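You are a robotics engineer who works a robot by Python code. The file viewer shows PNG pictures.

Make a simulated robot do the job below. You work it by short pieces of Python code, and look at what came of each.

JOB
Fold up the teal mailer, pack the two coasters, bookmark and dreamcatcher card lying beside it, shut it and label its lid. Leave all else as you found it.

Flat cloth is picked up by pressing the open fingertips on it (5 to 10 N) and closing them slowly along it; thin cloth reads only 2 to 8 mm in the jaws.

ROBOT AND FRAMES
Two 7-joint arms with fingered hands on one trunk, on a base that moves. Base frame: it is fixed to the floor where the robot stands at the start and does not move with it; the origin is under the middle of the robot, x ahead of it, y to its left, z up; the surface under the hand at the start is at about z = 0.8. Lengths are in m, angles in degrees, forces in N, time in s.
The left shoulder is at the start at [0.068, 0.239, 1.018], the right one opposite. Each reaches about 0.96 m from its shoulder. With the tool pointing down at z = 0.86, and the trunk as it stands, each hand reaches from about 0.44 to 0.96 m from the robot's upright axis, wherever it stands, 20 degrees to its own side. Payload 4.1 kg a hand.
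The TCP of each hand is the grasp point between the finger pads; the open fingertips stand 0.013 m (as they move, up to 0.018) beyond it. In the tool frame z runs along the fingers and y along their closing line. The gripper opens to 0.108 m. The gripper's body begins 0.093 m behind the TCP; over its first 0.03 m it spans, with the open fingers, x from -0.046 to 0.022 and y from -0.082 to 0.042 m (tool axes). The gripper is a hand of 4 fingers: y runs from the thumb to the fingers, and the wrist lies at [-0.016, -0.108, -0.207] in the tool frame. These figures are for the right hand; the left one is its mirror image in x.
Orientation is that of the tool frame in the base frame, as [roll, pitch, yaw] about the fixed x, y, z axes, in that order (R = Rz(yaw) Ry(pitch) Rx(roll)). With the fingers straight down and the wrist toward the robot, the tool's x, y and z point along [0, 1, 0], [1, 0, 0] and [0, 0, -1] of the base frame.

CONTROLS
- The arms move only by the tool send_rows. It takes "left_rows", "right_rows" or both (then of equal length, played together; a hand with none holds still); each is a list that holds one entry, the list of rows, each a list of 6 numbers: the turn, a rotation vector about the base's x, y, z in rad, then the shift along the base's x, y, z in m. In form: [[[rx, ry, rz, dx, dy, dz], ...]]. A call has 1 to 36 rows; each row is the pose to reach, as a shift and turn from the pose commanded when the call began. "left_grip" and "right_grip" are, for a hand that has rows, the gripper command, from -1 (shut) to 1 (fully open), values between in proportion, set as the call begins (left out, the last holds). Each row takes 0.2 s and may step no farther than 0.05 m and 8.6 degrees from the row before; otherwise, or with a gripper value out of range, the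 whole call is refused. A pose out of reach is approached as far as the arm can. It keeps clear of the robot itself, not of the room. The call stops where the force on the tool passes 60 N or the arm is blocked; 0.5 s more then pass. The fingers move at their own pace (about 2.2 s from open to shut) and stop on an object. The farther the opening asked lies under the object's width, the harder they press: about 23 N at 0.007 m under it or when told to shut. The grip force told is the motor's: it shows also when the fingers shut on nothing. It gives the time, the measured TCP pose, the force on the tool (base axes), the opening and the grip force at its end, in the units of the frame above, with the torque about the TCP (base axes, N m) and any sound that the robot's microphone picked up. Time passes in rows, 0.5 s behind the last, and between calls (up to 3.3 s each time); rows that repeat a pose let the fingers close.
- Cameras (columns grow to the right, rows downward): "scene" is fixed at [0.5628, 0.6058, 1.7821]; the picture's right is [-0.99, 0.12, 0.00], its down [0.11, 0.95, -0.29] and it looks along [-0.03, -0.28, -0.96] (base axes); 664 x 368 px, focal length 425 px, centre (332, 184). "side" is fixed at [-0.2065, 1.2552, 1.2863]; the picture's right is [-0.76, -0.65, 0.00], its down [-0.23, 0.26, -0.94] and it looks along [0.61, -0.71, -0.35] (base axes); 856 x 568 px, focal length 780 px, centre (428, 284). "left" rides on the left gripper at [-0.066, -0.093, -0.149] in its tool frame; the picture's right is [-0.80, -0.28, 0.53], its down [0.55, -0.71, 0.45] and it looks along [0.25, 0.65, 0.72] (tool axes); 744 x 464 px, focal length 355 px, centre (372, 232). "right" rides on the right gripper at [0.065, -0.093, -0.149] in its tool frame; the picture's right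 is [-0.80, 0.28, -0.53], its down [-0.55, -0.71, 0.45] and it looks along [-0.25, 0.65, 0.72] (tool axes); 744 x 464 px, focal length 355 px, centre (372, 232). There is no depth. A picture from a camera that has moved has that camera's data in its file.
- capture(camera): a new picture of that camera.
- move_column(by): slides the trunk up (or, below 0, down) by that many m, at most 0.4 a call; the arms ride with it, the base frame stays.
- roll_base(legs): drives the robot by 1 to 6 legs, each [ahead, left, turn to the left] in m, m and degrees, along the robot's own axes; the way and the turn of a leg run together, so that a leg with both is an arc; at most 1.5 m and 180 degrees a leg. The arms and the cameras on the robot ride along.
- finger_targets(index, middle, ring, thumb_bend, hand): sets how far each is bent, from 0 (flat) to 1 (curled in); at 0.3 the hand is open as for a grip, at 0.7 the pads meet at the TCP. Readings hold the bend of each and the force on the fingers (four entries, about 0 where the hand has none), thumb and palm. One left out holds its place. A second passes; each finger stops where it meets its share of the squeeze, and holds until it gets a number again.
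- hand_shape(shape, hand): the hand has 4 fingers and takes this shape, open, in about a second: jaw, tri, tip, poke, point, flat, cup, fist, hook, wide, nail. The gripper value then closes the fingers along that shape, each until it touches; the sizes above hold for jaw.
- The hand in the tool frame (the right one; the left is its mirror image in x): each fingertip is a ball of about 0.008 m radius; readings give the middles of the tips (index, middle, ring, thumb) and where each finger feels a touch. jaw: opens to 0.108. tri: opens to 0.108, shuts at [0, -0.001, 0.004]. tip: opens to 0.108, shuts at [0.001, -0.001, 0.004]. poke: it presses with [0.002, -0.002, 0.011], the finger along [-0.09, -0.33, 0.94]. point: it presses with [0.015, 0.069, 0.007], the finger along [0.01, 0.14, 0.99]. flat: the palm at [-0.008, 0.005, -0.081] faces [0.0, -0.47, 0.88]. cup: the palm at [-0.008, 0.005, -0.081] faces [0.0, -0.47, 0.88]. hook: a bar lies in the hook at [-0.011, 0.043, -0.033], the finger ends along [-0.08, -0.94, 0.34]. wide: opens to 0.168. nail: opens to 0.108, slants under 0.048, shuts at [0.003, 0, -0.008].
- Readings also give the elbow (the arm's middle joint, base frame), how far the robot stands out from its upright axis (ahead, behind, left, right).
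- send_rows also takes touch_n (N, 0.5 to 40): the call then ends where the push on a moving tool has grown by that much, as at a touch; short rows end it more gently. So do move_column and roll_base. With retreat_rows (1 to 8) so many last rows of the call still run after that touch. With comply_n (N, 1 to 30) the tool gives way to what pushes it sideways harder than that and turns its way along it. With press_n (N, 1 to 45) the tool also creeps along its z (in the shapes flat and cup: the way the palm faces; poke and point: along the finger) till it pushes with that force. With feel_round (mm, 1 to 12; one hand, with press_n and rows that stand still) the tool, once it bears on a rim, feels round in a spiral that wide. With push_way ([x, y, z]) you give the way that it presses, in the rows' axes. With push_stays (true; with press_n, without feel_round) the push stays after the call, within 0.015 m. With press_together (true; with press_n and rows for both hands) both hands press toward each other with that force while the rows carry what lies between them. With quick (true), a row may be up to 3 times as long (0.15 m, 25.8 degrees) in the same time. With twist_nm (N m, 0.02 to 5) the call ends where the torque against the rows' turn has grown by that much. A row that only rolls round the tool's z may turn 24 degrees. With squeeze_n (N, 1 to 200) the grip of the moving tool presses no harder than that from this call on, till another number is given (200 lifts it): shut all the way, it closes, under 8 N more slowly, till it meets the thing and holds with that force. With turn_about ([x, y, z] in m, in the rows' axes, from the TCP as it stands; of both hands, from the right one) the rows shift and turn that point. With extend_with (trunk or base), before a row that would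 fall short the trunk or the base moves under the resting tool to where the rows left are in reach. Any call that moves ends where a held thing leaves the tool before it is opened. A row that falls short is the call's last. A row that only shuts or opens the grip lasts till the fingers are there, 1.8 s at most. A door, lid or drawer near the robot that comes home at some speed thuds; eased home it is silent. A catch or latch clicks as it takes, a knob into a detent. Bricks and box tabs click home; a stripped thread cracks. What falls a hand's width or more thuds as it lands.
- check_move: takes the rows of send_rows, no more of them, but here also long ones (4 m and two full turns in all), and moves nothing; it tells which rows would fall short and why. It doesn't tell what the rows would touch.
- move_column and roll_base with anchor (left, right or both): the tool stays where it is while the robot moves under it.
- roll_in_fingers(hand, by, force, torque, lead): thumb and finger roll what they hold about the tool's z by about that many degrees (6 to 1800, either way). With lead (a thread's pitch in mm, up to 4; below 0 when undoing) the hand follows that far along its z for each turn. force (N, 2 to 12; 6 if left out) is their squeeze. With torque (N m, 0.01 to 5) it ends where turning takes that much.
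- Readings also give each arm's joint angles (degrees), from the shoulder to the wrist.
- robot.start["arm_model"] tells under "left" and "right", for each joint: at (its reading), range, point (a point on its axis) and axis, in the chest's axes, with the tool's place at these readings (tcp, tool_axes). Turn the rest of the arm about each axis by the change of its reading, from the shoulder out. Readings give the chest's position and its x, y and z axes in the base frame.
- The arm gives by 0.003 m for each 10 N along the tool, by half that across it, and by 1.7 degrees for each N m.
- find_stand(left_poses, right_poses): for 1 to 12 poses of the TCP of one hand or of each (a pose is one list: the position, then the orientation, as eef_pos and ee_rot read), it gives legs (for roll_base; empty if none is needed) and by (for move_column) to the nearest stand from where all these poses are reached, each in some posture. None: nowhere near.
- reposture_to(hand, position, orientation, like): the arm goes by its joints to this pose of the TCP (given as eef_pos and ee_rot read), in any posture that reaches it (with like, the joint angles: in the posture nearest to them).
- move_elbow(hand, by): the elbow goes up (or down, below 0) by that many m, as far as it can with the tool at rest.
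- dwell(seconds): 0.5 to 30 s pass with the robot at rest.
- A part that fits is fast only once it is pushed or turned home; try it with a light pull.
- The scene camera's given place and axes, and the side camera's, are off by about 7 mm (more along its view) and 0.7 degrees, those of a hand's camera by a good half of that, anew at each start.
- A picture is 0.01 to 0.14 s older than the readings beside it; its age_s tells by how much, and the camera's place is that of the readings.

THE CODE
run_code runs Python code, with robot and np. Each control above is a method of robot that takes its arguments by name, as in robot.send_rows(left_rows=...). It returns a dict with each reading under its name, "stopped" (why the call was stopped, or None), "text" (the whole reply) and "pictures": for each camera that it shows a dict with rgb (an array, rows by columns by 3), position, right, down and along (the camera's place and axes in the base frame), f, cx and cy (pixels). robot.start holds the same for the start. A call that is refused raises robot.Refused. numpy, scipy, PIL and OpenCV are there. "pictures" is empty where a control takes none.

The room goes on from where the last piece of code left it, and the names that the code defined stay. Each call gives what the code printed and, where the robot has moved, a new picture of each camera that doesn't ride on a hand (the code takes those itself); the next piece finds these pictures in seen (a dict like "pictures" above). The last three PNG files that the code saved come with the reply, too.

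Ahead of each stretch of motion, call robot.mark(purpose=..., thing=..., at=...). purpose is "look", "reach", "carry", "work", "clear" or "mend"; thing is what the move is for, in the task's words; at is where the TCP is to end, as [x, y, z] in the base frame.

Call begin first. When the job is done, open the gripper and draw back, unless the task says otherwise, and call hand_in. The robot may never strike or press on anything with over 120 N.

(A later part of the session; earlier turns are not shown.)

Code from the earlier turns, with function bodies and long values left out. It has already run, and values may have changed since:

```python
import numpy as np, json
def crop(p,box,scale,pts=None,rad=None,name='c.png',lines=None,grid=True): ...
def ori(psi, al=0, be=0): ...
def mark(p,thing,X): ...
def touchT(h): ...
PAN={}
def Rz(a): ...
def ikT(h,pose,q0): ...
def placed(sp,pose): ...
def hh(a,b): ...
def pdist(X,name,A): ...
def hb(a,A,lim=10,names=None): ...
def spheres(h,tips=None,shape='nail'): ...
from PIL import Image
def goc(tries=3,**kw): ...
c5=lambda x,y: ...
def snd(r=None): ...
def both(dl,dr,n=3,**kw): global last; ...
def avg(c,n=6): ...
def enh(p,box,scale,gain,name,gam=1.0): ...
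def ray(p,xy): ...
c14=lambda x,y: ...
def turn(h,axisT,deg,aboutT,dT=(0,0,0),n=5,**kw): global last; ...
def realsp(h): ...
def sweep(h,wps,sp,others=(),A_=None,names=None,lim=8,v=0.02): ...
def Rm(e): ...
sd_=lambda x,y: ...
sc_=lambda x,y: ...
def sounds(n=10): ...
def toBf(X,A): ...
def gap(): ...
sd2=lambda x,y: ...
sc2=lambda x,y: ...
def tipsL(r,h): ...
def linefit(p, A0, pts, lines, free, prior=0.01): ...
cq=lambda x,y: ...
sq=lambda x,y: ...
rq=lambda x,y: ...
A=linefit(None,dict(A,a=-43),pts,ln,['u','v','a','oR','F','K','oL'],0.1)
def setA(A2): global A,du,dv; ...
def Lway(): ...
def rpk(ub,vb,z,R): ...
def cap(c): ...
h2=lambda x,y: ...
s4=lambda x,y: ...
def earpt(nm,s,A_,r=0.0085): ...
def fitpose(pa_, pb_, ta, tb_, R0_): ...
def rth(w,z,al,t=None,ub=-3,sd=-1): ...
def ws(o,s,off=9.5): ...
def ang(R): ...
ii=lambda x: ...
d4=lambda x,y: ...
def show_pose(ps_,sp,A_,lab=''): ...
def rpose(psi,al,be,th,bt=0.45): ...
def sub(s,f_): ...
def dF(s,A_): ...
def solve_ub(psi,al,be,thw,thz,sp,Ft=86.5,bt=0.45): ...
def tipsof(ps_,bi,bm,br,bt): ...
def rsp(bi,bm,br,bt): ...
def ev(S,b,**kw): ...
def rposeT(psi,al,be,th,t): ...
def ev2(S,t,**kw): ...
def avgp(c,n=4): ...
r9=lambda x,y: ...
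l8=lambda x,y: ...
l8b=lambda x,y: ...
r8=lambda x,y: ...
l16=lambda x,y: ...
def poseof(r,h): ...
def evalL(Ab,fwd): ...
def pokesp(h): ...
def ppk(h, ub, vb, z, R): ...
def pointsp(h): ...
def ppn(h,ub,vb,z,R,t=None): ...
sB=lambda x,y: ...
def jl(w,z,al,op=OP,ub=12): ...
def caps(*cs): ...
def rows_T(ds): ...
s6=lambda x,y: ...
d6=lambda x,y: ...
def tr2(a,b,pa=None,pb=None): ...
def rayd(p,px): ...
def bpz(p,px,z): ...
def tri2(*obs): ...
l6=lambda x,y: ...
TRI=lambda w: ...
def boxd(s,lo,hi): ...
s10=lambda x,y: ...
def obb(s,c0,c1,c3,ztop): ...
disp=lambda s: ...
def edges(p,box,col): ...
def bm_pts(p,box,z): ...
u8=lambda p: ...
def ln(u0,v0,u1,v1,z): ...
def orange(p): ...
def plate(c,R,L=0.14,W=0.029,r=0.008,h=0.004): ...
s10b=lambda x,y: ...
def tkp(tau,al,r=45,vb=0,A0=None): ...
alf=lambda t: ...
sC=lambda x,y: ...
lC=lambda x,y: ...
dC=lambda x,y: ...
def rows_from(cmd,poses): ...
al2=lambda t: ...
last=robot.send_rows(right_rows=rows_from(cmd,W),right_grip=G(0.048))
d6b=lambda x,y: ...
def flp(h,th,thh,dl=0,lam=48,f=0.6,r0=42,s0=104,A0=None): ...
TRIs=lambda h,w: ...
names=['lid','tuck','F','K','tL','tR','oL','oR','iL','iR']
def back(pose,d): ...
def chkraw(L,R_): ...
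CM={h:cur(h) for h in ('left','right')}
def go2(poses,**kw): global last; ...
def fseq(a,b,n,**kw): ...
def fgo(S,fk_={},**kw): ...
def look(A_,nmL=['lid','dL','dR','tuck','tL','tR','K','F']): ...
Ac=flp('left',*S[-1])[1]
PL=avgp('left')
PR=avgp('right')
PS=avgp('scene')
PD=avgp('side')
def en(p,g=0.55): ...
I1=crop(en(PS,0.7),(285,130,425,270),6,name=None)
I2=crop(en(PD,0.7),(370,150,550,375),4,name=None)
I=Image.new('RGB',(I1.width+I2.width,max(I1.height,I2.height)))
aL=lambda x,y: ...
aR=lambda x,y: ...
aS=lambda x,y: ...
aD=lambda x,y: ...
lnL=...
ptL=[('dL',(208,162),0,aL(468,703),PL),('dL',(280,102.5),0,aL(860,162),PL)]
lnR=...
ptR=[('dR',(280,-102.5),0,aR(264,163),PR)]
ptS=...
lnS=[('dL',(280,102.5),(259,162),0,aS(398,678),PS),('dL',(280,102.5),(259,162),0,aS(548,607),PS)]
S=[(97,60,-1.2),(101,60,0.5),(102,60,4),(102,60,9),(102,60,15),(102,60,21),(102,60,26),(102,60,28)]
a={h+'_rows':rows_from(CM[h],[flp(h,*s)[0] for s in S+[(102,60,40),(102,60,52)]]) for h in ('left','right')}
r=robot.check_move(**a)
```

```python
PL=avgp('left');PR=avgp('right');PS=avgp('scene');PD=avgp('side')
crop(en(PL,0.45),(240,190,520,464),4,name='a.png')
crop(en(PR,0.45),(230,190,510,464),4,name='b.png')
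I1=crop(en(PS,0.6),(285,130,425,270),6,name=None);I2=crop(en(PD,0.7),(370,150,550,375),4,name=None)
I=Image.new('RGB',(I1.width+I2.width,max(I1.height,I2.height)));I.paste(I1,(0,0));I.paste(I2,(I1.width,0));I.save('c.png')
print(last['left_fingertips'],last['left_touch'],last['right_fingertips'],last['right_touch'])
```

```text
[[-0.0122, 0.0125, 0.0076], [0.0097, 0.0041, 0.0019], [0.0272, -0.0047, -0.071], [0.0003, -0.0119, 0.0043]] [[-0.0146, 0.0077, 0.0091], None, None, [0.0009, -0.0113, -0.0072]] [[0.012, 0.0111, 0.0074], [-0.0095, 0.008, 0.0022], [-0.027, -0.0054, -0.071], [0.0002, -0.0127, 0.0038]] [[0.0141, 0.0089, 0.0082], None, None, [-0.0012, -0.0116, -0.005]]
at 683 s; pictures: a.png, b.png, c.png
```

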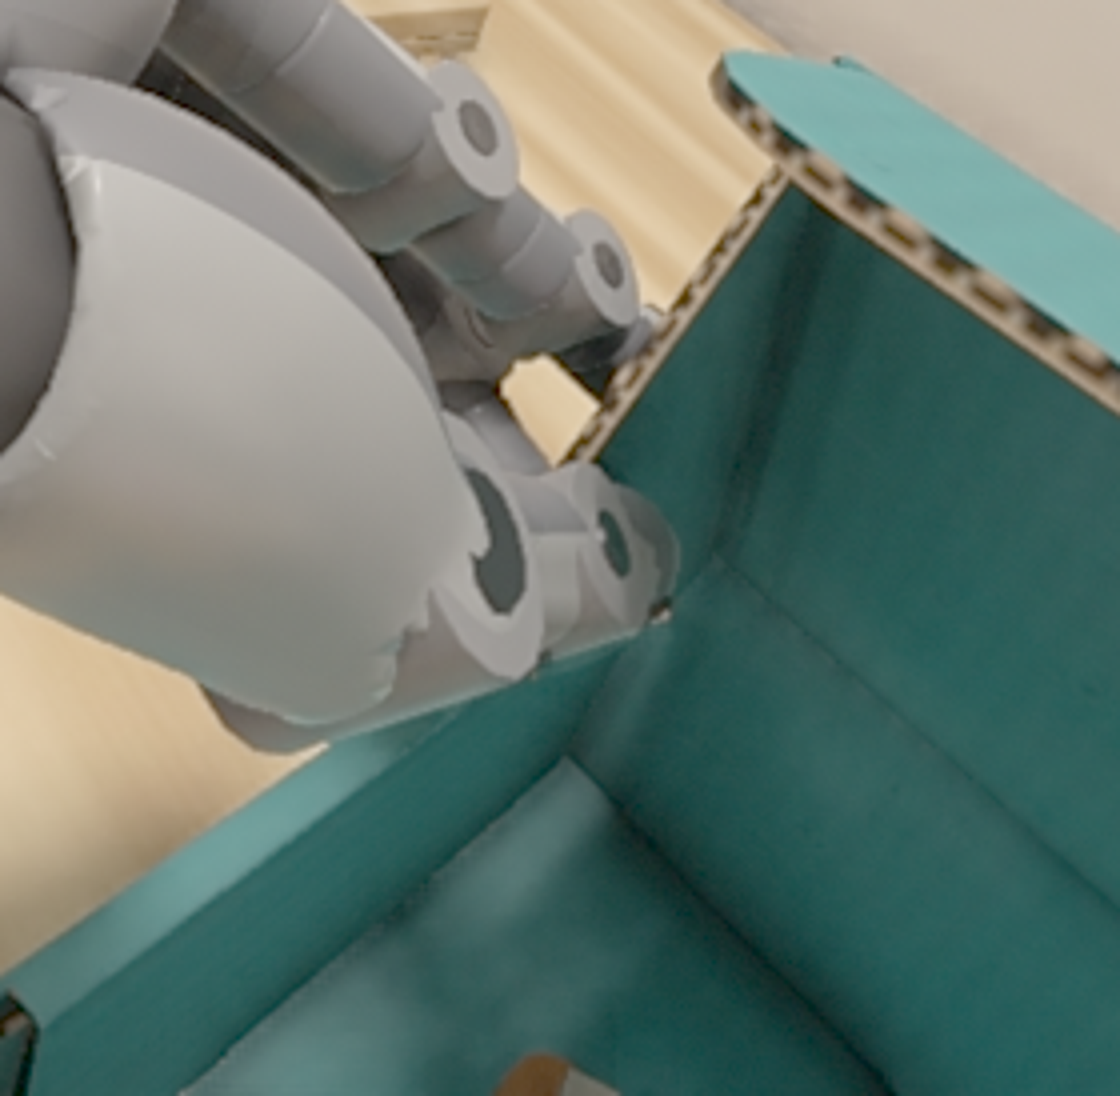

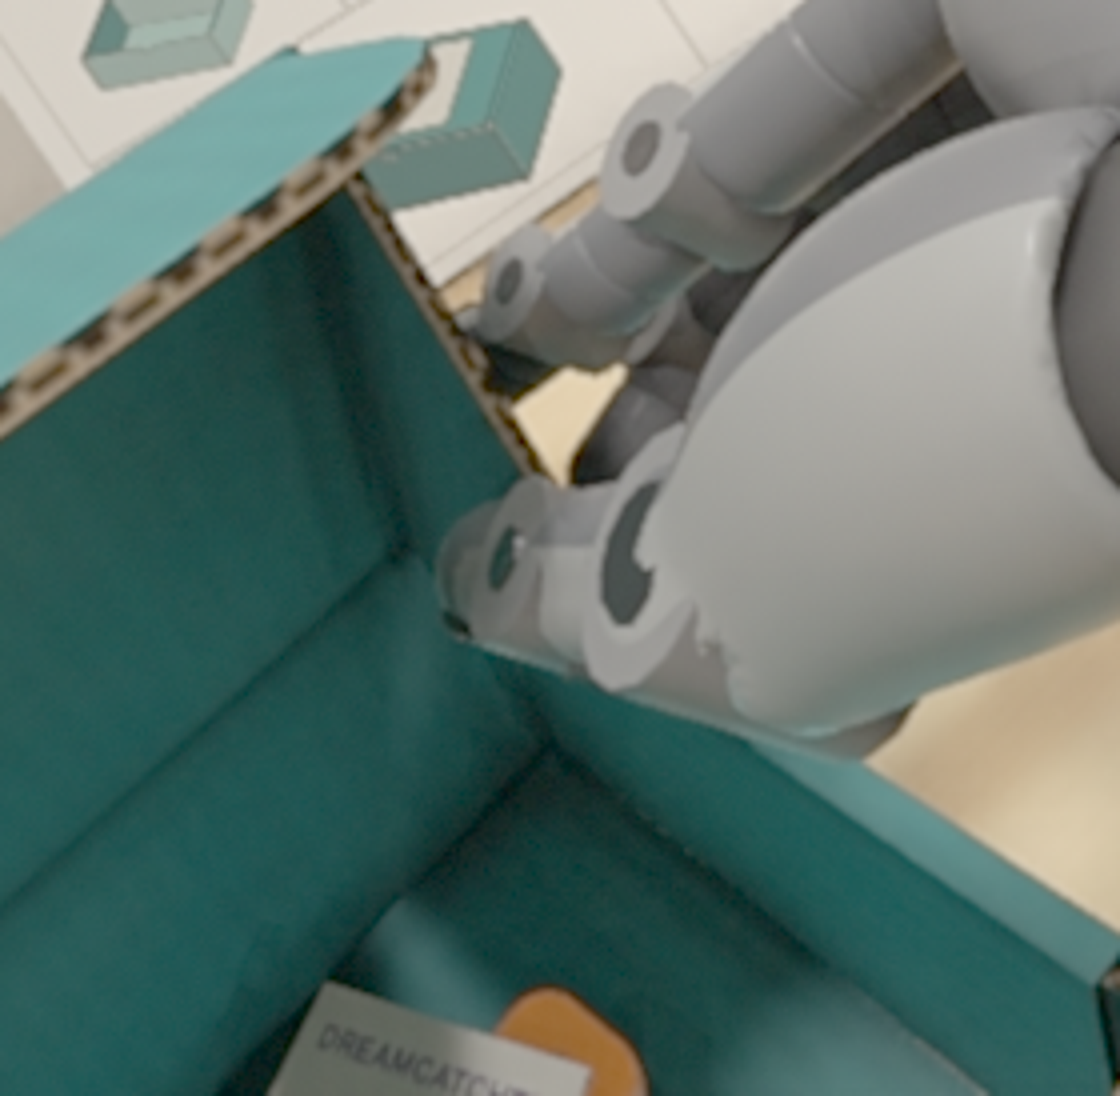

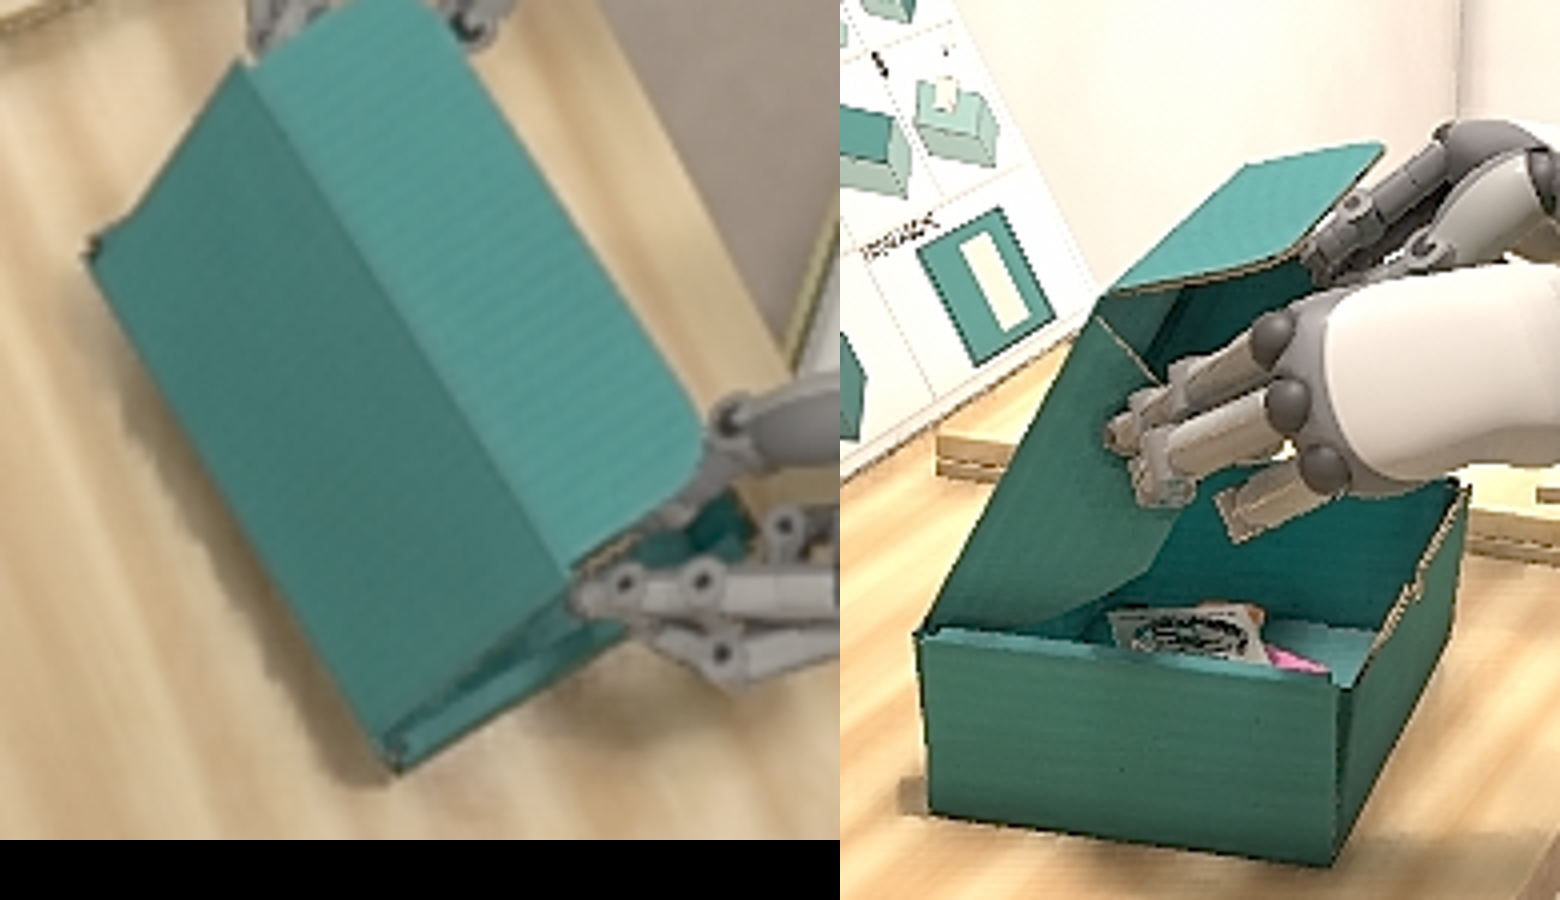

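```python
Ac=flp('left',96,60,26)[1]
lnL=[('dL',(280,102.5),(259,162),0,aL(785,175),PL),('dL',(280,102.5),(259,162),0,aL(572,460),PL),
 ('tL',(-70,183),(70,183),0,aL(330,745),PL),('tL',(-70,183),(70,183),0,aL(0,975),PL),
 ('tL',(-70,190),(70,190),0,aL(400,765),PL),('tL',(-70,190),(70,190),0,aL(40,1028),PL),
 ('lid',(142.5,-100),(142.5,100),0.8,aL(715,555),PL),('lid',(142.5,-100),(142.5,100),0.8,aL(1120,920),PL)]
ptL=[('lid',(287,102.5),-0.8,aL(838,60),PL)]
lnR=[('dR',(280,-102.5),(259,-162),0,aR(357,180),PR),('dR',(280,-102.5),(259,-162),0,aR(535,480),PR),
 ('tR',(-70,-183),(70,-183),0,aR(865,762),PR),('tR',(-70,-183),(70,-183),0,aR(1120,935),PR),
 ('tR',(-70,-190),(70,-190),0,aR(760,745),PR),('tR',(-70,-190),(70,-190),0,aR(1098,985),PR),
 ('lid',(142.5,-100),(142.5,100),0.8,aR(400,545),PR),('lid',(142.5,-100),(142.5,100),0.8,aR(0,925),PR)]
ptR=[('lid',(287,-102.5),-0.8,aR(297,48),PR)]
linefit(None,Ac,ptL,lnL,['u','v','a','lid','dL'])
linefit(None,Ac,ptR,lnR,['u','v','a','lid','dR'])
ptS=[('lid',(287,-102.5),0,aS(240,60),PS),('lid',(287,102.5),0,aS(568,577),PS),('K',(142.5,-110.5),0,aS(86,255),PS),
     ('lid',(287,102.5),0,aD(1100,298),PD),('F',(-142.5,-110.5),0,aD(1472,488),PD),('F',(-142.5,110.5),0,aD(1350,688),PD),('base',(-74,113),0,aD(1335,867),PD),('base',(74,113),0,aD(930,815),PD),('oL',(74,183),0,aD(916,634),PD),('dL',(208,162),0,aD(1148,572),PD),('tuck',(287,-97.5),0,aD(1245,165),PD),('tuck',(346,-88),0,aD(1384,146),PD)]
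A2=linefit(None,Ac,ptS+ptL+ptR,lnL+lnR,['u','v','a','lid','dL','dR','K','F','tuck'])
A3=linefit(None,Ac,ptS,[],['u','v','a','lid','dL','K','F','z','roll','pitch','tuck'])
for h in ('left','right'):
    for a in touchT(h):
        if a is not None: print(h,pdist(a[None]/1000,'dL' if h=='left' else 'dR',A2)[1].round(1))
    print(hb(realsp(h),A2,30,names))
```

```text
{'u': np.float64(-7.0), 'v': np.float64(-75.4), 'a': np.float64(5.8), 'lid': np.float64(29.3), 'dL': np.float64(96.3)} res [ 1.1  0.8  1.5 -0.2  1.1  1.1 -2.2 -1.8 -0.5  0.2]
{'u': np.float64(-12.2), 'v': np.float64(-73.1), 'a': np.float64(7.8), 'lid': np.float64(29.6), 'dR': np.float64(103.5)} res [-0.2 -0.1 -0.9  0.2 -1.5  0.4 -1.5  0.7 -0.6  0.9]
{'u': np.float64(-12.9), 'v': np.float64(-75.2), 'a': np.float64(6.0), 'lid': np.float64(33.7), 'dL': np.float64(97.2), 'dR': np.float64(104.0), 'K': np.float64(83.5), 'F': np.float64(85.6), 'tuck': np.float64(49.6)} res [ 0.3  0.2  0.   1.9 -0.7 -0.1 -1.7 -0.8 -0.1 -0.9  0.3 -0.5 -1.5  0.1
 -0.  -0.3  2.7  0.  -1.1 -2.6 -0.8  0.  -0.9  0.1 -0.9  0.5  1.2 -3.5
  3.  -0.1 -0.   0.  -3.4 -2.9 -1.5 -0.6 -3.2  0.2  0.3  0.1  0.9  0.3
  0.2  4.6]
{'u': np.float64(-11.7), 'v': np.float64(-76.3), 'a': np.float64(6.3), 'lid': np.float64(30.4), 'dL': np.float64(89.5), 'K': np.float64(86.6), 'F': np.float64(84.8), 'z': np.float64(-1.6), 'roll': np.float64(0.2), 'pitch': np.float64(0.3), 'tuck': np.float64(48.9)} res [ 0.2 -0.5  0.3  0.6 -0.1 -0.6 -0.  -0.5 -0.5 -0.3  0.6 -0.4 -1.7  0.2
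 -0.2  0.3  2.4  0.6 -0.3 -0.3  0.1  0.7 -0.1  0. ]
left [[252.4 134.6  -0.6]]
left [[259.3 163.1   1.8]]
{'lid': (24, 'i3')}
right [[ 249.7 -133.1   -2.5]]
right [[ 254.1 -161.5   -1. ]]
{'lid': (23, 'i3')}
at 683 s; pictures: none, as the robot has not moved
```

```python
S=[(102,60,31),(101.5,60,36),(101,60,42),(101,60,48),(101,60,52),(101,60,54)]
a={h+'_rows':rows_from(CM[h],[flp(h,*s)[0] for s in S]) for h in ('left','right')}
r=robot.check_move(**a);print(r['text'][:100])
Aw=dict(A2)
for s in S[-3:]:
    sp={h:placed(spheres(h,np.array(last[h+'_fingertips']),'jaw'),flp(h,*s)[0]) for h in ('left','right')}
    A_=dict(Aw,lid=Aw['lid']+s[2]-28)
    print(s,hh(sp['left'],sp['right']),hb(sp['left'],A_,20,names),hb(sp['right'],A_,20,names))
if 'every row is in reach' in r['text']:
    mark('work','lid of the teal mailer',flp('left',*S[-1])[0][0])
    fgo(S)
    look(dict(A2,lid=A2['lid']+25))
    print(hh(realsp('left'),realsp('right')))
```

```text
every row is in reach
left fingertips at the last pose, as now bent (base frame): [[0.417, 0.461, 0.
(101, 60, 48) (28, 'cam', 'cam') {'tL': (18, 'm3'), 'oL': (19, 'r2'), 'iL': (18, 'm3')} {'tR': (18, 'm3'), 'oR': (19, 'r2'), 'iR': (18, 'm3')}
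(101, 60, 52) (28, 'cam', 'cam') {'F': (12, 'r2'), 'tL': (10, 'm3'), 'oL': (11, 'r2'), 'iL': (10, 'm3')} {'F': (11, 'r2'), 'tR': (11, 'm3'), 'oR': (11, 'r2'), 'iR': (11, 'm3')}
(101, 60, 54) (28, 'cam', 'cam') {'F': (8, 'r2'), 'tL': (7, 'm3'), 'oL': (7, 'r2'), 'iL': (7, 'm3')} {'F': (7, 'r2'), 'tR': (7, 'm3'), 'oR': (7, 'r2'), 'iR': (7, 'm3')}
t 685.0 stopped: None
  left T [-56.6  20.  896.3] rot [139.9, 65.7, 140.6] F [-2.2  9.7  2.7] w 0.0007 ff [16.9, 0.0, 0.0, 0.0, 8.1, 0.0] q [16.3, 11.8, -68.2, 93.8, -65.6, -93.6, 158.4]
     touch T [[-44.0, 20.4, 909.9], None, None, [-64.3, 12.7, 893.2]]
  right T [ -33.9 -177.6  894.9] rot [139.7, -66.1, 85.5] F [  0.3 -10.7   2.6] w 0.0001 ff [17.7, 0.1, 0.0, 0.1, 8.3, 0.1] q [0.8, 30.8, -46.2, 106.3, -66.2, -57.7, 160.3]
     touch T [[-21.1, -176.1, 907.7], None, None, [-43.6, -170.3, 891.7]]
    left dev [-1.7  3.5  2.4] torque [-0.21 -0.24  0.32] gf 6.6 bend [0.62, 0.71, 1.0, 0.68]
    right dev [ 0.3 -3.9  1. ] torque [ 0.26 -0.19 -0.33] gf 6.8 bend [0.6, 0.7, 1.0, 0.69]
(30, 'cam', 'cam')
at 685 s; pictures: scene, side, a.png, b.png, c.png
```

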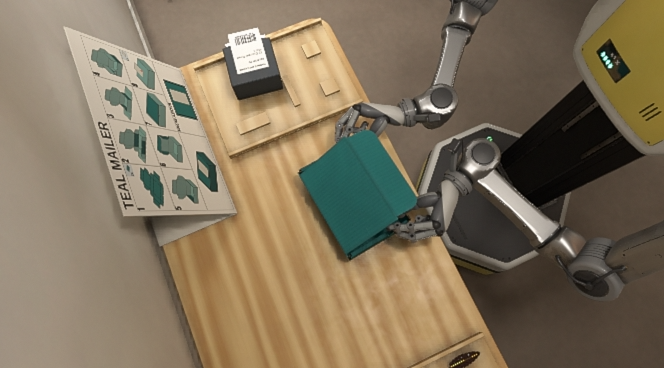

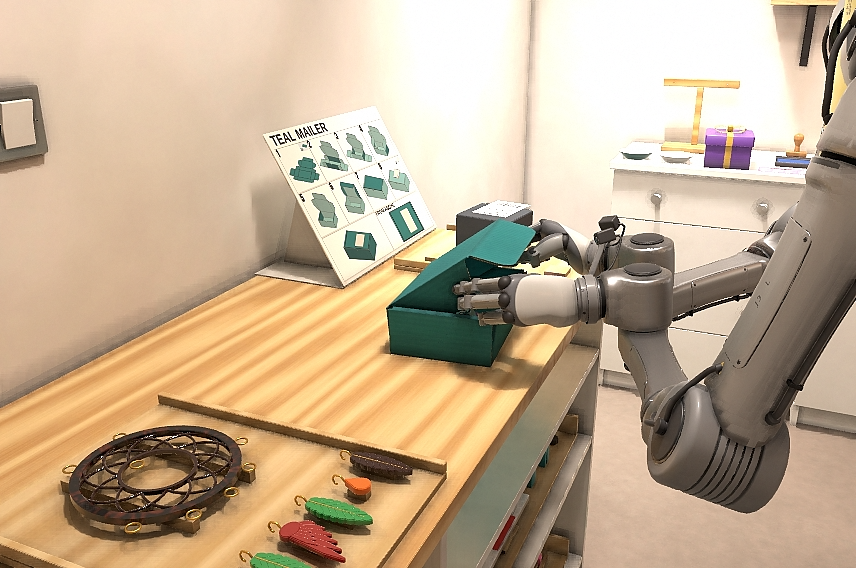

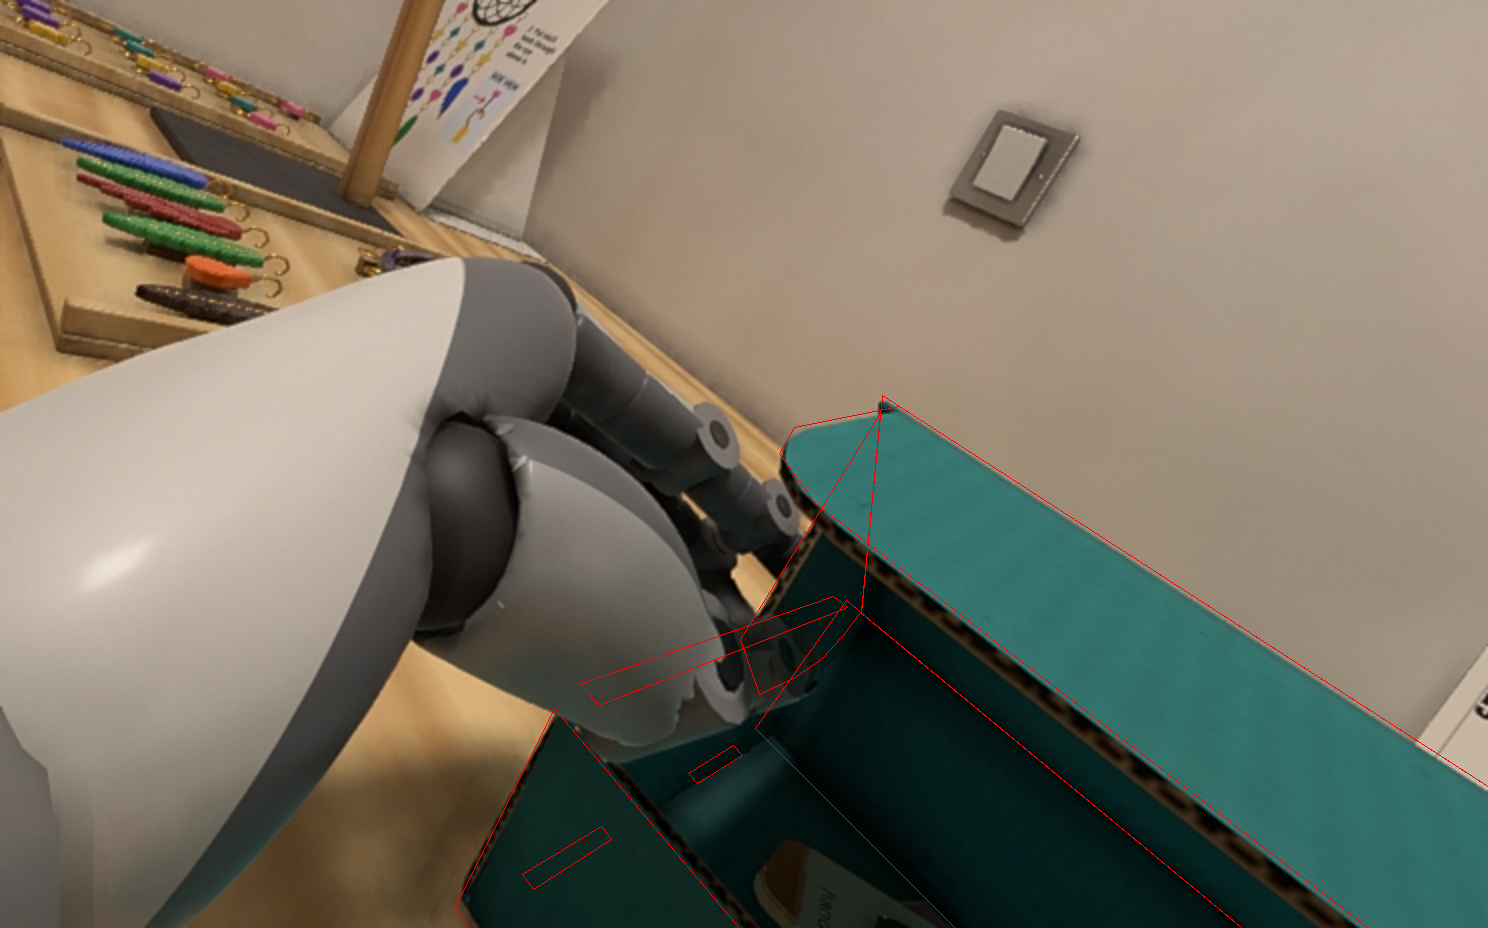

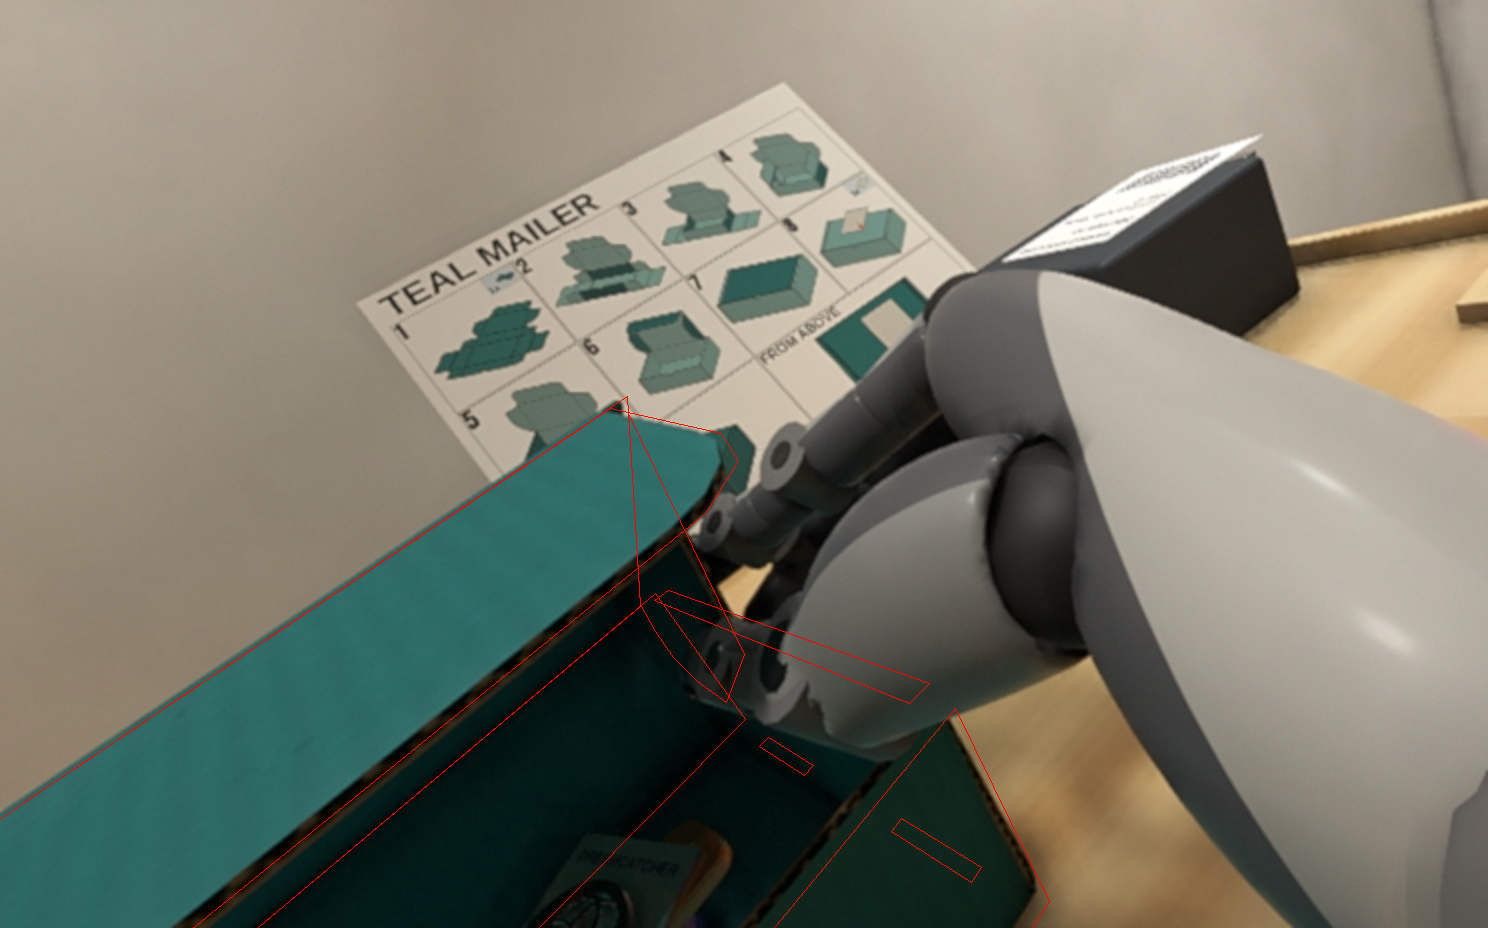

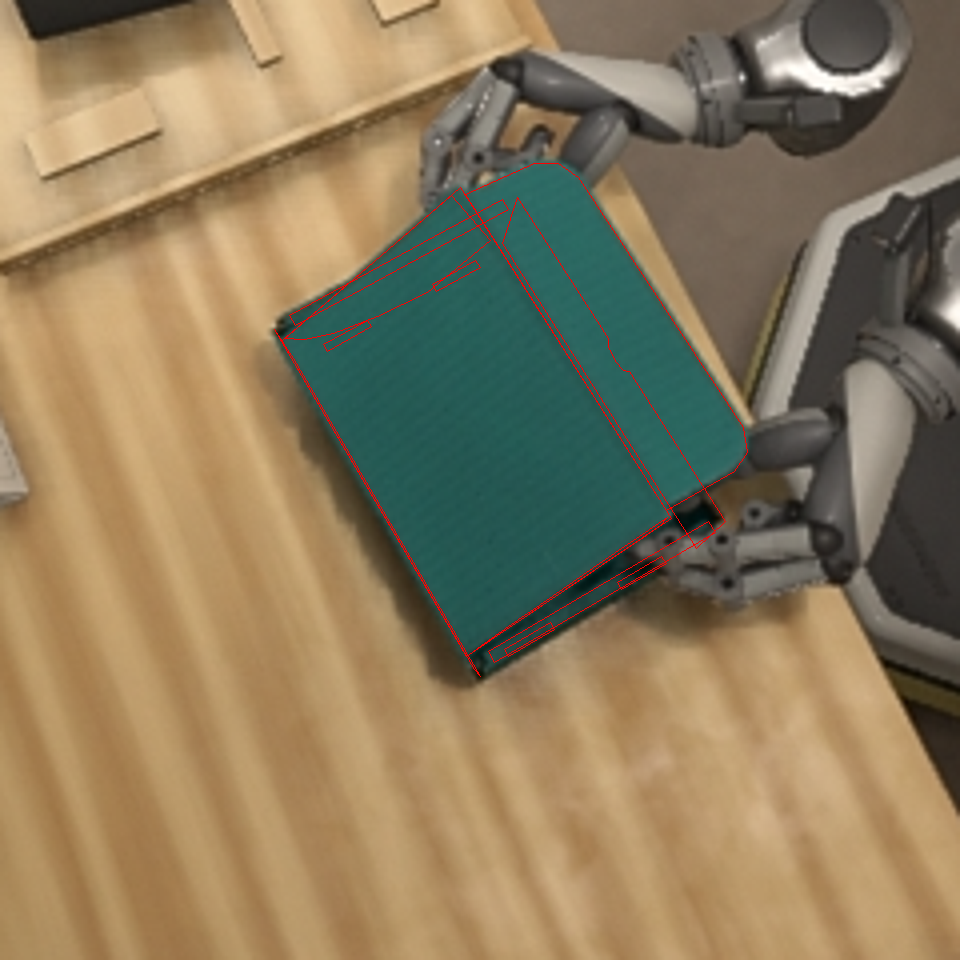

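```python
PS=avgp('scene');PD=avgp('side')
I1=crop(en(PS,0.6),(285,130,425,270),6,name=None);I2=crop(en(PD,0.7),(370,150,550,375),4,name=None)
I=Image.new('RGB',(I1.width+I2.width,max(I1.height,I2.height)));I.paste(I1,(0,0));I.paste(I2,(I1.width,0));I.save('c.png')
An=dict(A2,u=-0.0115,lid=58.5,K=84,dL=90,dR=90,tuck=48)
def toB(X,A_): return (np.atleast_2d(X)-[A_['u'],A_['v'],0])@Rz(A_['a'])
def stop_pose(h,psi,al,be,w,A_,vb=0.0,zc=0.858,gap=0.002):
    sp=TRIs(h,w);R=Rz(A_['a'])@ori(psi,al,be);X=sp[0]@R.T
    tip=[i for i,l in enumerate(sp[2]) if l=='i3'][-1]
    p=Rz(A_['a'])@np.array([0.09,vb,0])+[A_['u'],A_['v'],zc]-X[tip]
    Bc=toB(p+X,A_);m=(Bc[:,2]<0.872)&(abs(Bc[:,1])<0.115)
    uK=0.074+(Bc[:,2]-0.801)/np.tan(np.radians(A_['K']))+0.001
    d=np.where(m,Bc[:,0]-sp[1]-uK,1);i=d.argmin()
    p=p+Rz(A_['a'])@np.array([gap-d[i],0,0])
    return (p,R),sp[2][i],Bc[i]
res=[]
import itertools,time
t0=time.time()
for h,sg in (('left',1),('right',-1)):
    q0=np.array([47.6,53.4,-68.4,119.7,13.9,-53.6,124.1]) if h=='left' else np.array([31.4,56.7,-36.8,110.7,54.0,-43.5,68.6])
    for psi,al,be,w in itertools.product((-80,-65,-50,-35,-20),(-15,0,15,30,45),(-45,-30,-15,0,15),(0.03,)):
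        ps,lab,c=stop_pose(h,sg*psi,al,sg*be,w,An,vb=sg*0.01)
        s=placed(TRIs(h,w),ps)
        cl=99
        for lid in (43,58,76):
            for k in ('lid','tuck'):
                dd=(pdist(s[0],k,dict(An,lid=lid))[0]-s[1])*1000
                dd[s[0][:,2]<0.876]=99
                cl=min(cl,dd.min())
        tb=((s[0][:,2]-s[1]).min()-0.8)*1000
        if cl<4 or tb<12: continue
        q,e,m,el=ikT(h,ps,q0)
        if e>0.002: continue
        res.append((h,psi,al,be,w,lab,(c*1000).round(),round(cl),round(tb),round(m),q.round()))
print(time.time()-t0)
for r_ in res: print(*r_)
```

```text
25 15 [  63.   11. -126.   17.   39.   72.   99.]
left -80 30 -30 0.03 t2 [ 86.  72. 840.] 12 25 38 [ 57.  24. -85.  40.  -6.  52.  95.]
left -80 30 -15 0.03 t1 [ 91.  94. 868.] 5 26 51 [ 56.  29. -82.  53. -12.  39.  85.]
left -80 30 0 0.03 t1 [ 88.  93. 871.] 5 29 54 [ 53.  31. -77.  61. -19.  28.  76.]
left -80 45 -45 0.03 t2 [ 72.  64. 828.] 29 18 28 [ 52.  17. -84.  30.  11.  59.  94.]
left -80 45 -30 0.03 t1 [ 82.  93. 844.] 13 16 38 [ 49.  21. -73.  40.  -2.  51.  84.]
left -80 45 -15 0.03 t1 [ 87. 105. 865.] 10 17 44 [ 45.  22. -64.  46. -14.  46.  74.]
left -65 -15 -15 0.03 t3 [ 88.  57. 867.] 7 46 43 [ 69.  20. -68.  63.  89. -64.  -7.]
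left -65 -15 0 0.03 t3 [ 85.  56. 872.] 5 50 47 [ 72.  24. -79.  77.  73. -56.  10.]
left -65 0 -30 0.03 t2 [ 86.  74. 869.] 7 41 36 [ 70.  22. -98.  38. -22.  52. 125.]
left -65 0 -15 0.03 t3 [ 83.  68. 868.] 9 46 33 [  80.   28. -114.   58.  -15.   29.  122.]
left -65 15 -45 0.03 t2 [ 76.  73. 851.] 17 33 32 [ 62.  21. -94.  34.  -3.  55. 116.]
left -65 15 -30 0.03 t2 [ 77.  73. 855.] 8 34 48 [ 66.  29. -99.  54.  -3.  34. 108.]
left -65 15 -15 0.03 t2 [ 77.  78. 868.] 4 37 41 [  72.   34. -106.   70.    9.   15.   90.]
left -65 30 -45 0.03 t2 [ 66.  67. 839.] 18 25 47 [ 55.  26. -87.  49.   9.  40. 101.]
left -65 30 -30 0.03 t1 [ 71.  92. 863.] 9 25 53 [ 54.  30. -84.  59.   3.  27.  91.]
left -65 30 -15 0.03 t1 [ 69.  91. 868.] 4 26 55 [ 53.  32. -80.  66.  -5.  17.  83.]
left -65 30 0 0.03 t1 [ 67.  90. 871.] 5 29 56 [ 51.  33. -77.  71. -15.   7.  76.]
left -65 45 -45 0.03 t1 [ 58.  87. 843.] 19 18 46 [ 43.  23. -67.  52.   4.  34.  90.]
left -65 45 -30 0.03 t1 [ 65. 108. 869.] 8 16 45 [ 40.  22. -59.  55.  -9.  30.  83.]
left -65 45 -15 0.03 t1 [ 63. 101. 865.] 6 17 44 [ 37.  21. -52.  57. -22.  28.  77.]
left -50 -15 -30 0.03 t3 [ 78.  61. 869.] 8 41 28 [  74.   19. -103.   32.  -28.   56.  144.]
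left -50 -15 -15 0.03 t3 [ 76.  55. 867.] 6 46 47 [ 68.  24. -72.  70.  83. -57.  14.]
left -50 -15 0 0.03 t3 [ 73.  53. 872.] 4 50 47 [ 71.  24. -80.  78.  66. -58.  29.]
left -50 0 -45 0.03 t2 [ 71.  72. 862.] 11 37 37 [  67.   24. -102.   39.   -4.   48.  129.]
left -50 0 -30 0.03 t2 [ 70.  71. 869.] 7 41 32 [  77.   29. -115.   58.    2.   28.  124.]
left -50 0 -15 0.03 t3 [ 69.  64. 868.] 7 46 53 [ 74.  33. -94.  82.  78. -25.  31.]
left -50 15 -45 0.03 t2 [ 60.  67. 851.] 11 33 47 [  63.   31. -100.   60.   18.   27.  106.]
left -50 15 -30 0.03 t2 [ 62.  74. 864.] 5 34 45 [  68.   34. -102.   74.   29.    9.   86.]
left -50 30 -45 0.03 t1 [ 51.  85. 859.] 12 25 53 [ 48.  30. -77.  65.  16.  16.  90.]
left -50 30 -30 0.03 t1 [ 51.  85. 863.] 7 25 54 [ 47.  31. -73.  71.   7.   6.  84.]
left -50 45 -45 0.03 t1 [ 44. 107. 871.] 8 18 41 [ 33.  18. -49.  60.  -7.  16.  88.]
left -35 -15 -45 0.03 t3 [ 67.  63. 867.] 10 37 29 [  71.   22. -109.   37.   -5.   50.  143.]
left -35 -15 -30 0.03 t3 [ 65.  56. 869.] 6 41 48 [ 62.  25. -63.  67.  88. -54.  20.]
left -35 -15 -15 0.03 t3 [ 64.  50. 867.] 5 46 49 [ 68.  26. -75.  75.  74. -53.  36.]
left -35 -15 0 0.03 t3 [ 63.  47. 872.] 4 50 46 [ 71.  23. -80.  78.  60. -61.  46.]
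left -35 0 -45 0.03 t2 [ 56.  65. 862.] 8 37 35 [  72.   31. -112.   64.   27.   22.  114.]
left -35 0 -30 0.03 t2 [ 55.  63. 869.] 6 41 55 [ 70.  34. -92.  81.  79. -18.  46.]
left -35 0 -15 0.03 t3 [ 55.  57. 868.] 6 46 54 [ 61.  31. -76.  85.  51. -41.  52.]
left -35 15 -45 0.03 t2 [ 47.  73. 866.] 7 33 57 [ 55.  34. -83.  76.  36.   1.  83.]
left -35 30 -45 0.03 t1 [ 35.  80. 866.] 7 25 46 [ 36.  23. -57.  72.   6.  -3.  86.]
left -20 -15 -45 0.03 t3 [ 54.  56. 867.] 8 37 24 [  79.   29. -123.   63.   29.   24.  130.]
left -20 -15 -30 0.03 t3 [ 54.  48. 869.] 4 41 52 [ 63.  29. -73.  77.  76. -43.  48.]
left -20 0 -45 0.03 t2 [ 44.  61. 870.] 5 37 57 [ 57.  34. -80.  81.  56. -14.  72.]
left -20 0 -30 0.03 t2 [ 42.  52. 869.] 5 41 54 [ 55.  31. -71.  84.  44. -35.  70.]
left -20 0 -15 0.03 t3 [ 45.  46. 868.] 4 46 51 [ 57.  28. -72.  86.  35. -51.  71.]
right -80 -15 -15 0.03 i3 [ 90. -10. 858.] 9 46 35 [ 69.  23. -63.  52.  98. -80. -48.]
right -80 -15 0 0.03 i2 [ 92.   3. 870.] 6 50 49 [ 65.  33. -67.  77.  85. -66. -35.]
right -80 0 -15 0.03 i3 [ 90. -10. 858.] 11 46 37 [ 61.  27. -50.  56.  99. -78. -52.]
right -80 0 0 0.03 i3 [ 91.  -5. 865.] 7 50 52 [ 56.  35. -54.  78.  90. -63. -46.]
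right -80 15 -15 0.03 i3 [ 90. -10. 858.] 7 37 37 [ 53.  26. -36.  55. 101. -78. -59.]
right -80 15 0 0.03 i3 [ 90.  -7. 866.] 6 41 50 [ 47.  32. -38.  74.  95. -65. -60.]
right -80 30 -15 0.03 t1 [ 91. -94. 868.] 5 26 34 [ 48.  22. -20.  49. 102. -81. -69.]
right -80 30 0 0.03 t1 [ 88. -93. 871.] 5 29 43 [ 42.  24. -21.  63. 100. -72. -75.]
right -80 45 -15 0.03 t1 [  87. -105.  865.] 10 17 27 [ 50.  16.  -2.  31. 100. -88. -84.]
right -65 -15 -15 0.03 t3 [ 88. -57. 867.] 7 46 41 [ 65.  28. -61.  62.  94. -74. -30.]
right -65 -15 0 0.03 t3 [ 85. -56. 872.] 5 50 52 [ 64.  35. -68.  82.  78. -63. -16.]
right -65 0 -30 0.03 t2 [ 86. -74. 869.] 7 41 33 [ 61.  22. -41.  41. 100. -82. -44.]
right -65 0 -15 0.03 t3 [ 83. -68. 868.] 9 46 48 [ 56.  31. -49.  68.  93. -67. -34.]
right -65 15 -30 0.03 t2 [ 77. -73. 855.] 8 34 38 [ 52.  24. -29.  50.  99. -77. -45.]
right -65 15 -15 0.03 t2 [ 77. -78. 868.] 4 37 51 [ 46.  30. -36.  69.  94. -64. -42.]
right -65 30 -45 0.03 t2 [ 66. -67. 839.] 18 25 19 [ 57.  15.  -0.  21.  91. -86. -54.]
right -65 30 -30 0.03 t1 [ 71. -92. 863.] 9 25 41 [ 44.  21. -15.  52.  99. -74. -50.]
right -65 30 -15 0.03 t1 [ 69. -91. 868.] 4 26 47 [ 40.  24. -20.  65.  96. -65. -55.]
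right -65 30 0 0.03 t1 [ 67. -90. 871.] 5 29 51 [ 37.  28. -26.  76.  93. -54. -60.]
right -65 45 -45 0.03 t1 [ 58. -87. 843.] 19 18 35 [ 45.  14.   3.  37.  99. -78. -52.]
right -65 45 -30 0.03 t1 [  65. -108.  869.] 8 16 38 [ 40.  15.  -1.  49. 100. -73. -59.]
right -65 45 -15 0.03 t1 [  63. -101.  865.] 6 17 44 [ 51.  34. -84.  46.  14.  53.  63.]
right -50 -15 -30 0.03 t3 [ 78. -61. 869.] 8 41 35 [ 64.  22. -50.  43.  97. -80. -28.]
right -50 -15 -15 0.03 t3 [ 76. -55. 867.] 6 46 47 [ 63.  31. -61.  68.  88. -68. -12.]
right -50 -15 0 0.03 t3 [ 73. -53. 872.] 4 50 54 [ 63.  36. -69.  83.  71. -61.   3.]
right -50 0 -30 0.03 t2 [ 70. -71. 869.] 7 41 45 [ 54.  27. -41.  58.  95. -70. -24.]
right -50 0 -15 0.03 t3 [ 69. -64. 868.] 7 46 58 [ 53.  35. -53.  77.  86. -57. -14.]
right -50 15 -45 0.03 t2 [ 60. -67. 851.] 11 33 41 [ 48.  21. -20.  48.  98. -74. -31.]
right -50 15 -30 0.03 t2 [ 62. -74. 864.] 5 34 51 [ 44.  28. -31.  67.  93. -62. -27.]
right -50 30 -45 0.03 t1 [ 51. -85. 859.] 12 25 42 [ 39.  19. -11.  57.  96. -65. -32.]
right -50 30 -30 0.03 t1 [ 51. -85. 863.] 7 25 46 [ 36.  23. -19.  68.  93. -56. -35.]
right -50 45 -45 0.03 t1 [  44. -107.  871.] 8 18 52 [ 49.  35. -84.  54.  31.  42.  79.]
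right -35 -15 -30 0.03 t3 [ 65. -56. 869.] 6 41 44 [ 59.  28. -50.  58.  93. -71.  -8.]
right -35 -15 -15 0.03 t3 [ 64. -50. 867.] 5 46 53 [ 61.  34. -62.  75.  81. -62.   7.]
right -35 -15 0 0.03 t3 [ 63. -47. 872.] 4 50 53 [ 63.  35. -70.  84.  64. -62.  22.]
right -35 0 -45 0.03 t2 [ 56. -65. 862.] 8 37 45 [ 49.  25. -30.  54.  95. -70. -15.]
right -35 0 -30 0.03 t2 [ 55. -63. 869.] 6 41 55 [ 49.  32. -44.  71.  88. -57.  -4.]
right -35 0 -15 0.03 t3 [ 55. -57. 868.] 6 46 60 [ 52.  38. -58.  84.  73. -48.  11.]
right -35 15 -45 0.03 t2 [ 47. -73. 866.] 7 33 48 [ 39.  25. -25.  67.  92. -56. -12.]
right -35 30 -45 0.03 t1 [ 35. -80. 866.] 7 25 46 [ 32.  23. -20.  73.  91. -43. -15.]
right -35 45 15 0.03 cam [-118.  -78.  869.] 22 24 25 [ 59.  15. -87.  27.  56.  29.  13.]
right -20 -15 -45 0.03 t3 [ 54. -56. 867.] 8 37 45 [ 52.  26. -36.  55.  94. -70.  -1.]
right -20 -15 -30 0.03 t3 [ 54. -48. 869.] 4 41 54 [ 55.  33. -52.  70.  86. -61.  13.]
right -20 0 -45 0.03 t2 [ 44. -61. 870.] 5 37 53 [ 43.  30. -36.  71.  89. -52.   6.]
right -20 0 -30 0.03 t2 [ 42. -52. 869.] 5 41 60 [ 48.  37. -53.  81.  75. -44.  23.]
right -20 0 -15 0.03 t3 [ 45. -46. 868.] 4 46 55 [ 50.  38. -59.  89.  54. -48.  37.]
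at 685 s; pictures: c.png
```

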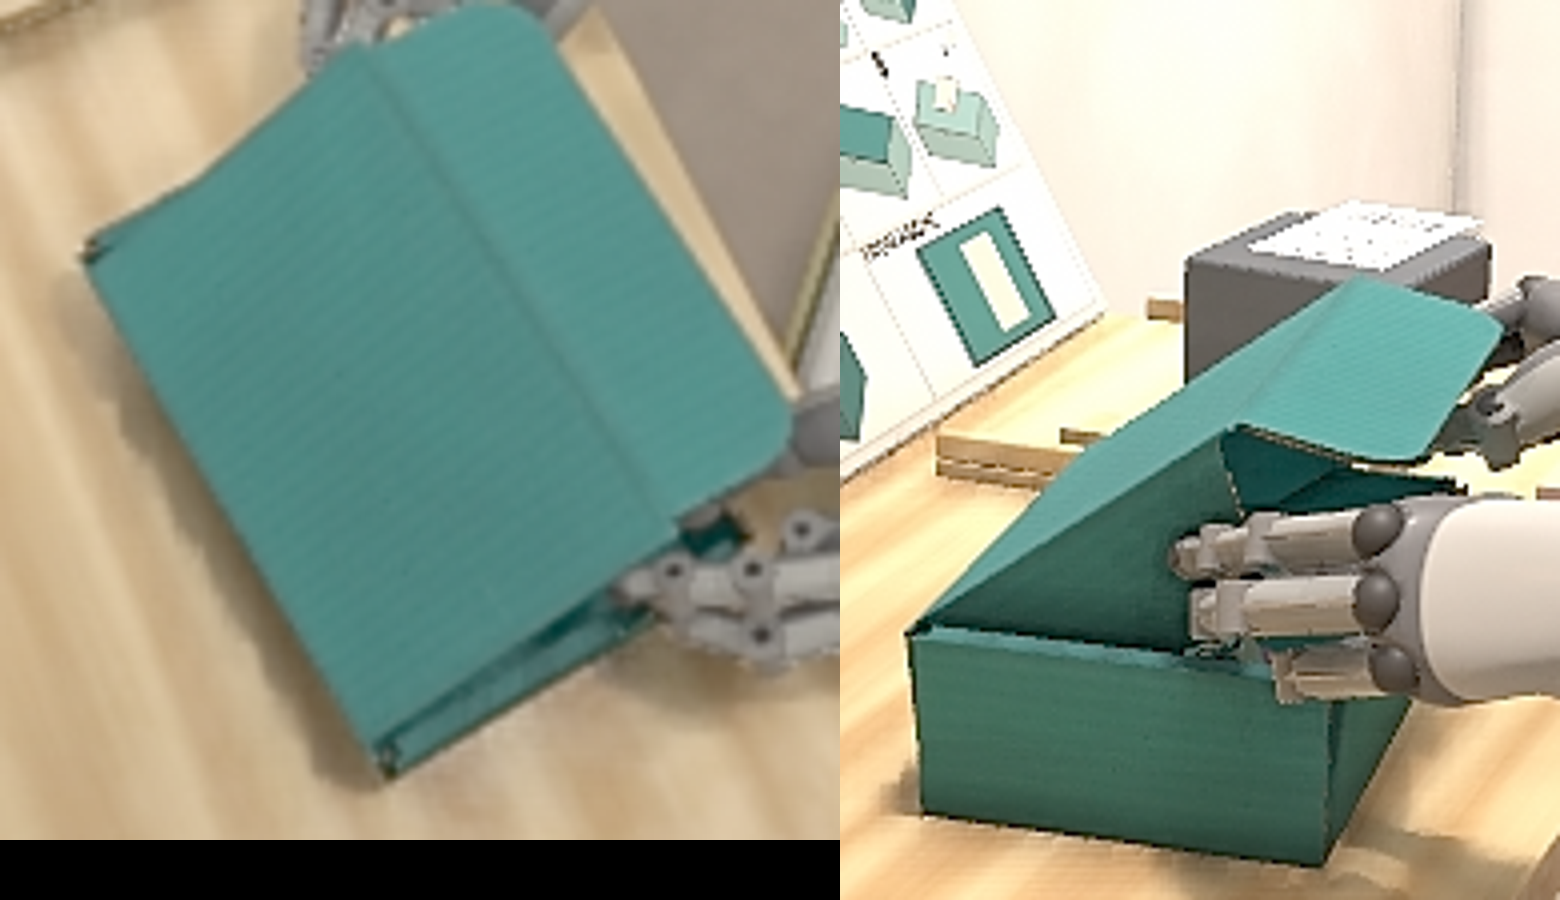

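```python
An=dict(A2,u=-0.0095,v=-0.0755,a=6.0,lid=57,K=85,F=85.5,dL=89,dR=89,tuck=48)
setA(An)
def off(h,d,Rn=None): return (CM[h][0]+Rz(A['a'])@(np.array(d)*[1,1 if h=='left' else -1,1])/1000,CM[h][1] if Rn is None else Rn)
allp=['lid','tuck','F','K','tL','tR','oL','oR','iL','iR','dL','dR']
ds=[(0,3,1),(-2,6,2),(-6,8,3),(-16,10,4),(-27,13,5),(-34,25,7),(-36,45,11),(-34,65,18),(-32,75,23)]
for h in ('left','right'):
    for d in ds:
        s=placed(TRIs(h,0.03),off(h,d))
        print(h,d,hb(s,A,12,allp),'|',hb(s,dict(A,lid=45),12,['lid','tuck','dL','dR']))
a={h+'_rows':rows_from(CM[h],[off(h,d) for d in ds]) for h in ('left','right')}
print(robot.check_move(**a)['text'][:300])
```

```text
left (0, 3, 1) {'F': (5, 'r2'), 'tL': (7, 'r2'), 'oL': (5, 'r2'), 'iL': (10, 'r2'), 'dL': (3, 'i3')} | {'dL': (3, 'i3')}
left (-2, 6, 2) {'F': (8, 'r2'), 'tL': (10, 'r2'), 'oL': (8, 'r2'), 'dL': (6, 'i3')} | {'dL': (6, 'i3')}
left (-6, 8, 3) {'F': (9, 't2'), 'oL': (12, 'r2'), 'dL': (8, 'i3')} | {'dL': (8, 'i3')}
left (-16, 10, 4) {'F': (9, 't3'), 'dL': (10, 'i3')} | {'dL': (10, 'i3')}
left (-27, 13, 5) {'F': (9, 't3')} | {}
left (-34, 25, 7) {'F': (11, 't3'), 'tL': (11, 't3'), 'iL': (11, 't3')} | {}
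left (-36, 45, 11) {} | {}
left (-34, 65, 18) {} | {}
left (-32, 75, 23) {} | {}
right (0, 3, 1) {'F': (5, 'r2'), 'tR': (6, 'r2'), 'oR': (4, 'r2'), 'iR': (9, 'r2'), 'dR': (2, 'i3')} | {'dR': (2, 'i3')}
right (-2, 6, 2) {'F': (8, 'r2'), 'tR': (9, 'r2'), 'oR': (7, 'r2'), 'dR': (5, 'i3')} | {'dR': (5, 'i3')}
right (-6, 8, 3) {'F': (9, 't2'), 'oR': (11, 'r2'), 'dR': (7, 'i3')} | {'dR': (6, 'i3')}
right (-16, 10, 4) {'F': (9, 't2'), 'dR': (9, 'i3')} | {'dR': (9, 'i3')}
right (-27, 13, 5) {'F': (9, 't3')} | {}
right (-34, 25, 7) {'F': (11, 't3'), 'tR': (11, 't3'), 'iR': (11, 't3')} | {}
right (-36, 45, 11) {} | {}
right (-34, 65, 18) {} | {}
right (-32, 75, 23) {} | {}
every row is in reach
left fingertips at the last pose, as now bent (base frame): [[0.359, 0.517, 0.93], [0.346, 0.515, 0.909], [0.271, 0.508, 0.915], [0.351, 0.496, 0.913]]
right fingertips at the last pose, as now bent (base frame): [[0.495, 0.197, 0.928], [0.489, 0.188, 0.909], [0.428, 0.141, 0.9
at 685 s; pictures: scene, side
```

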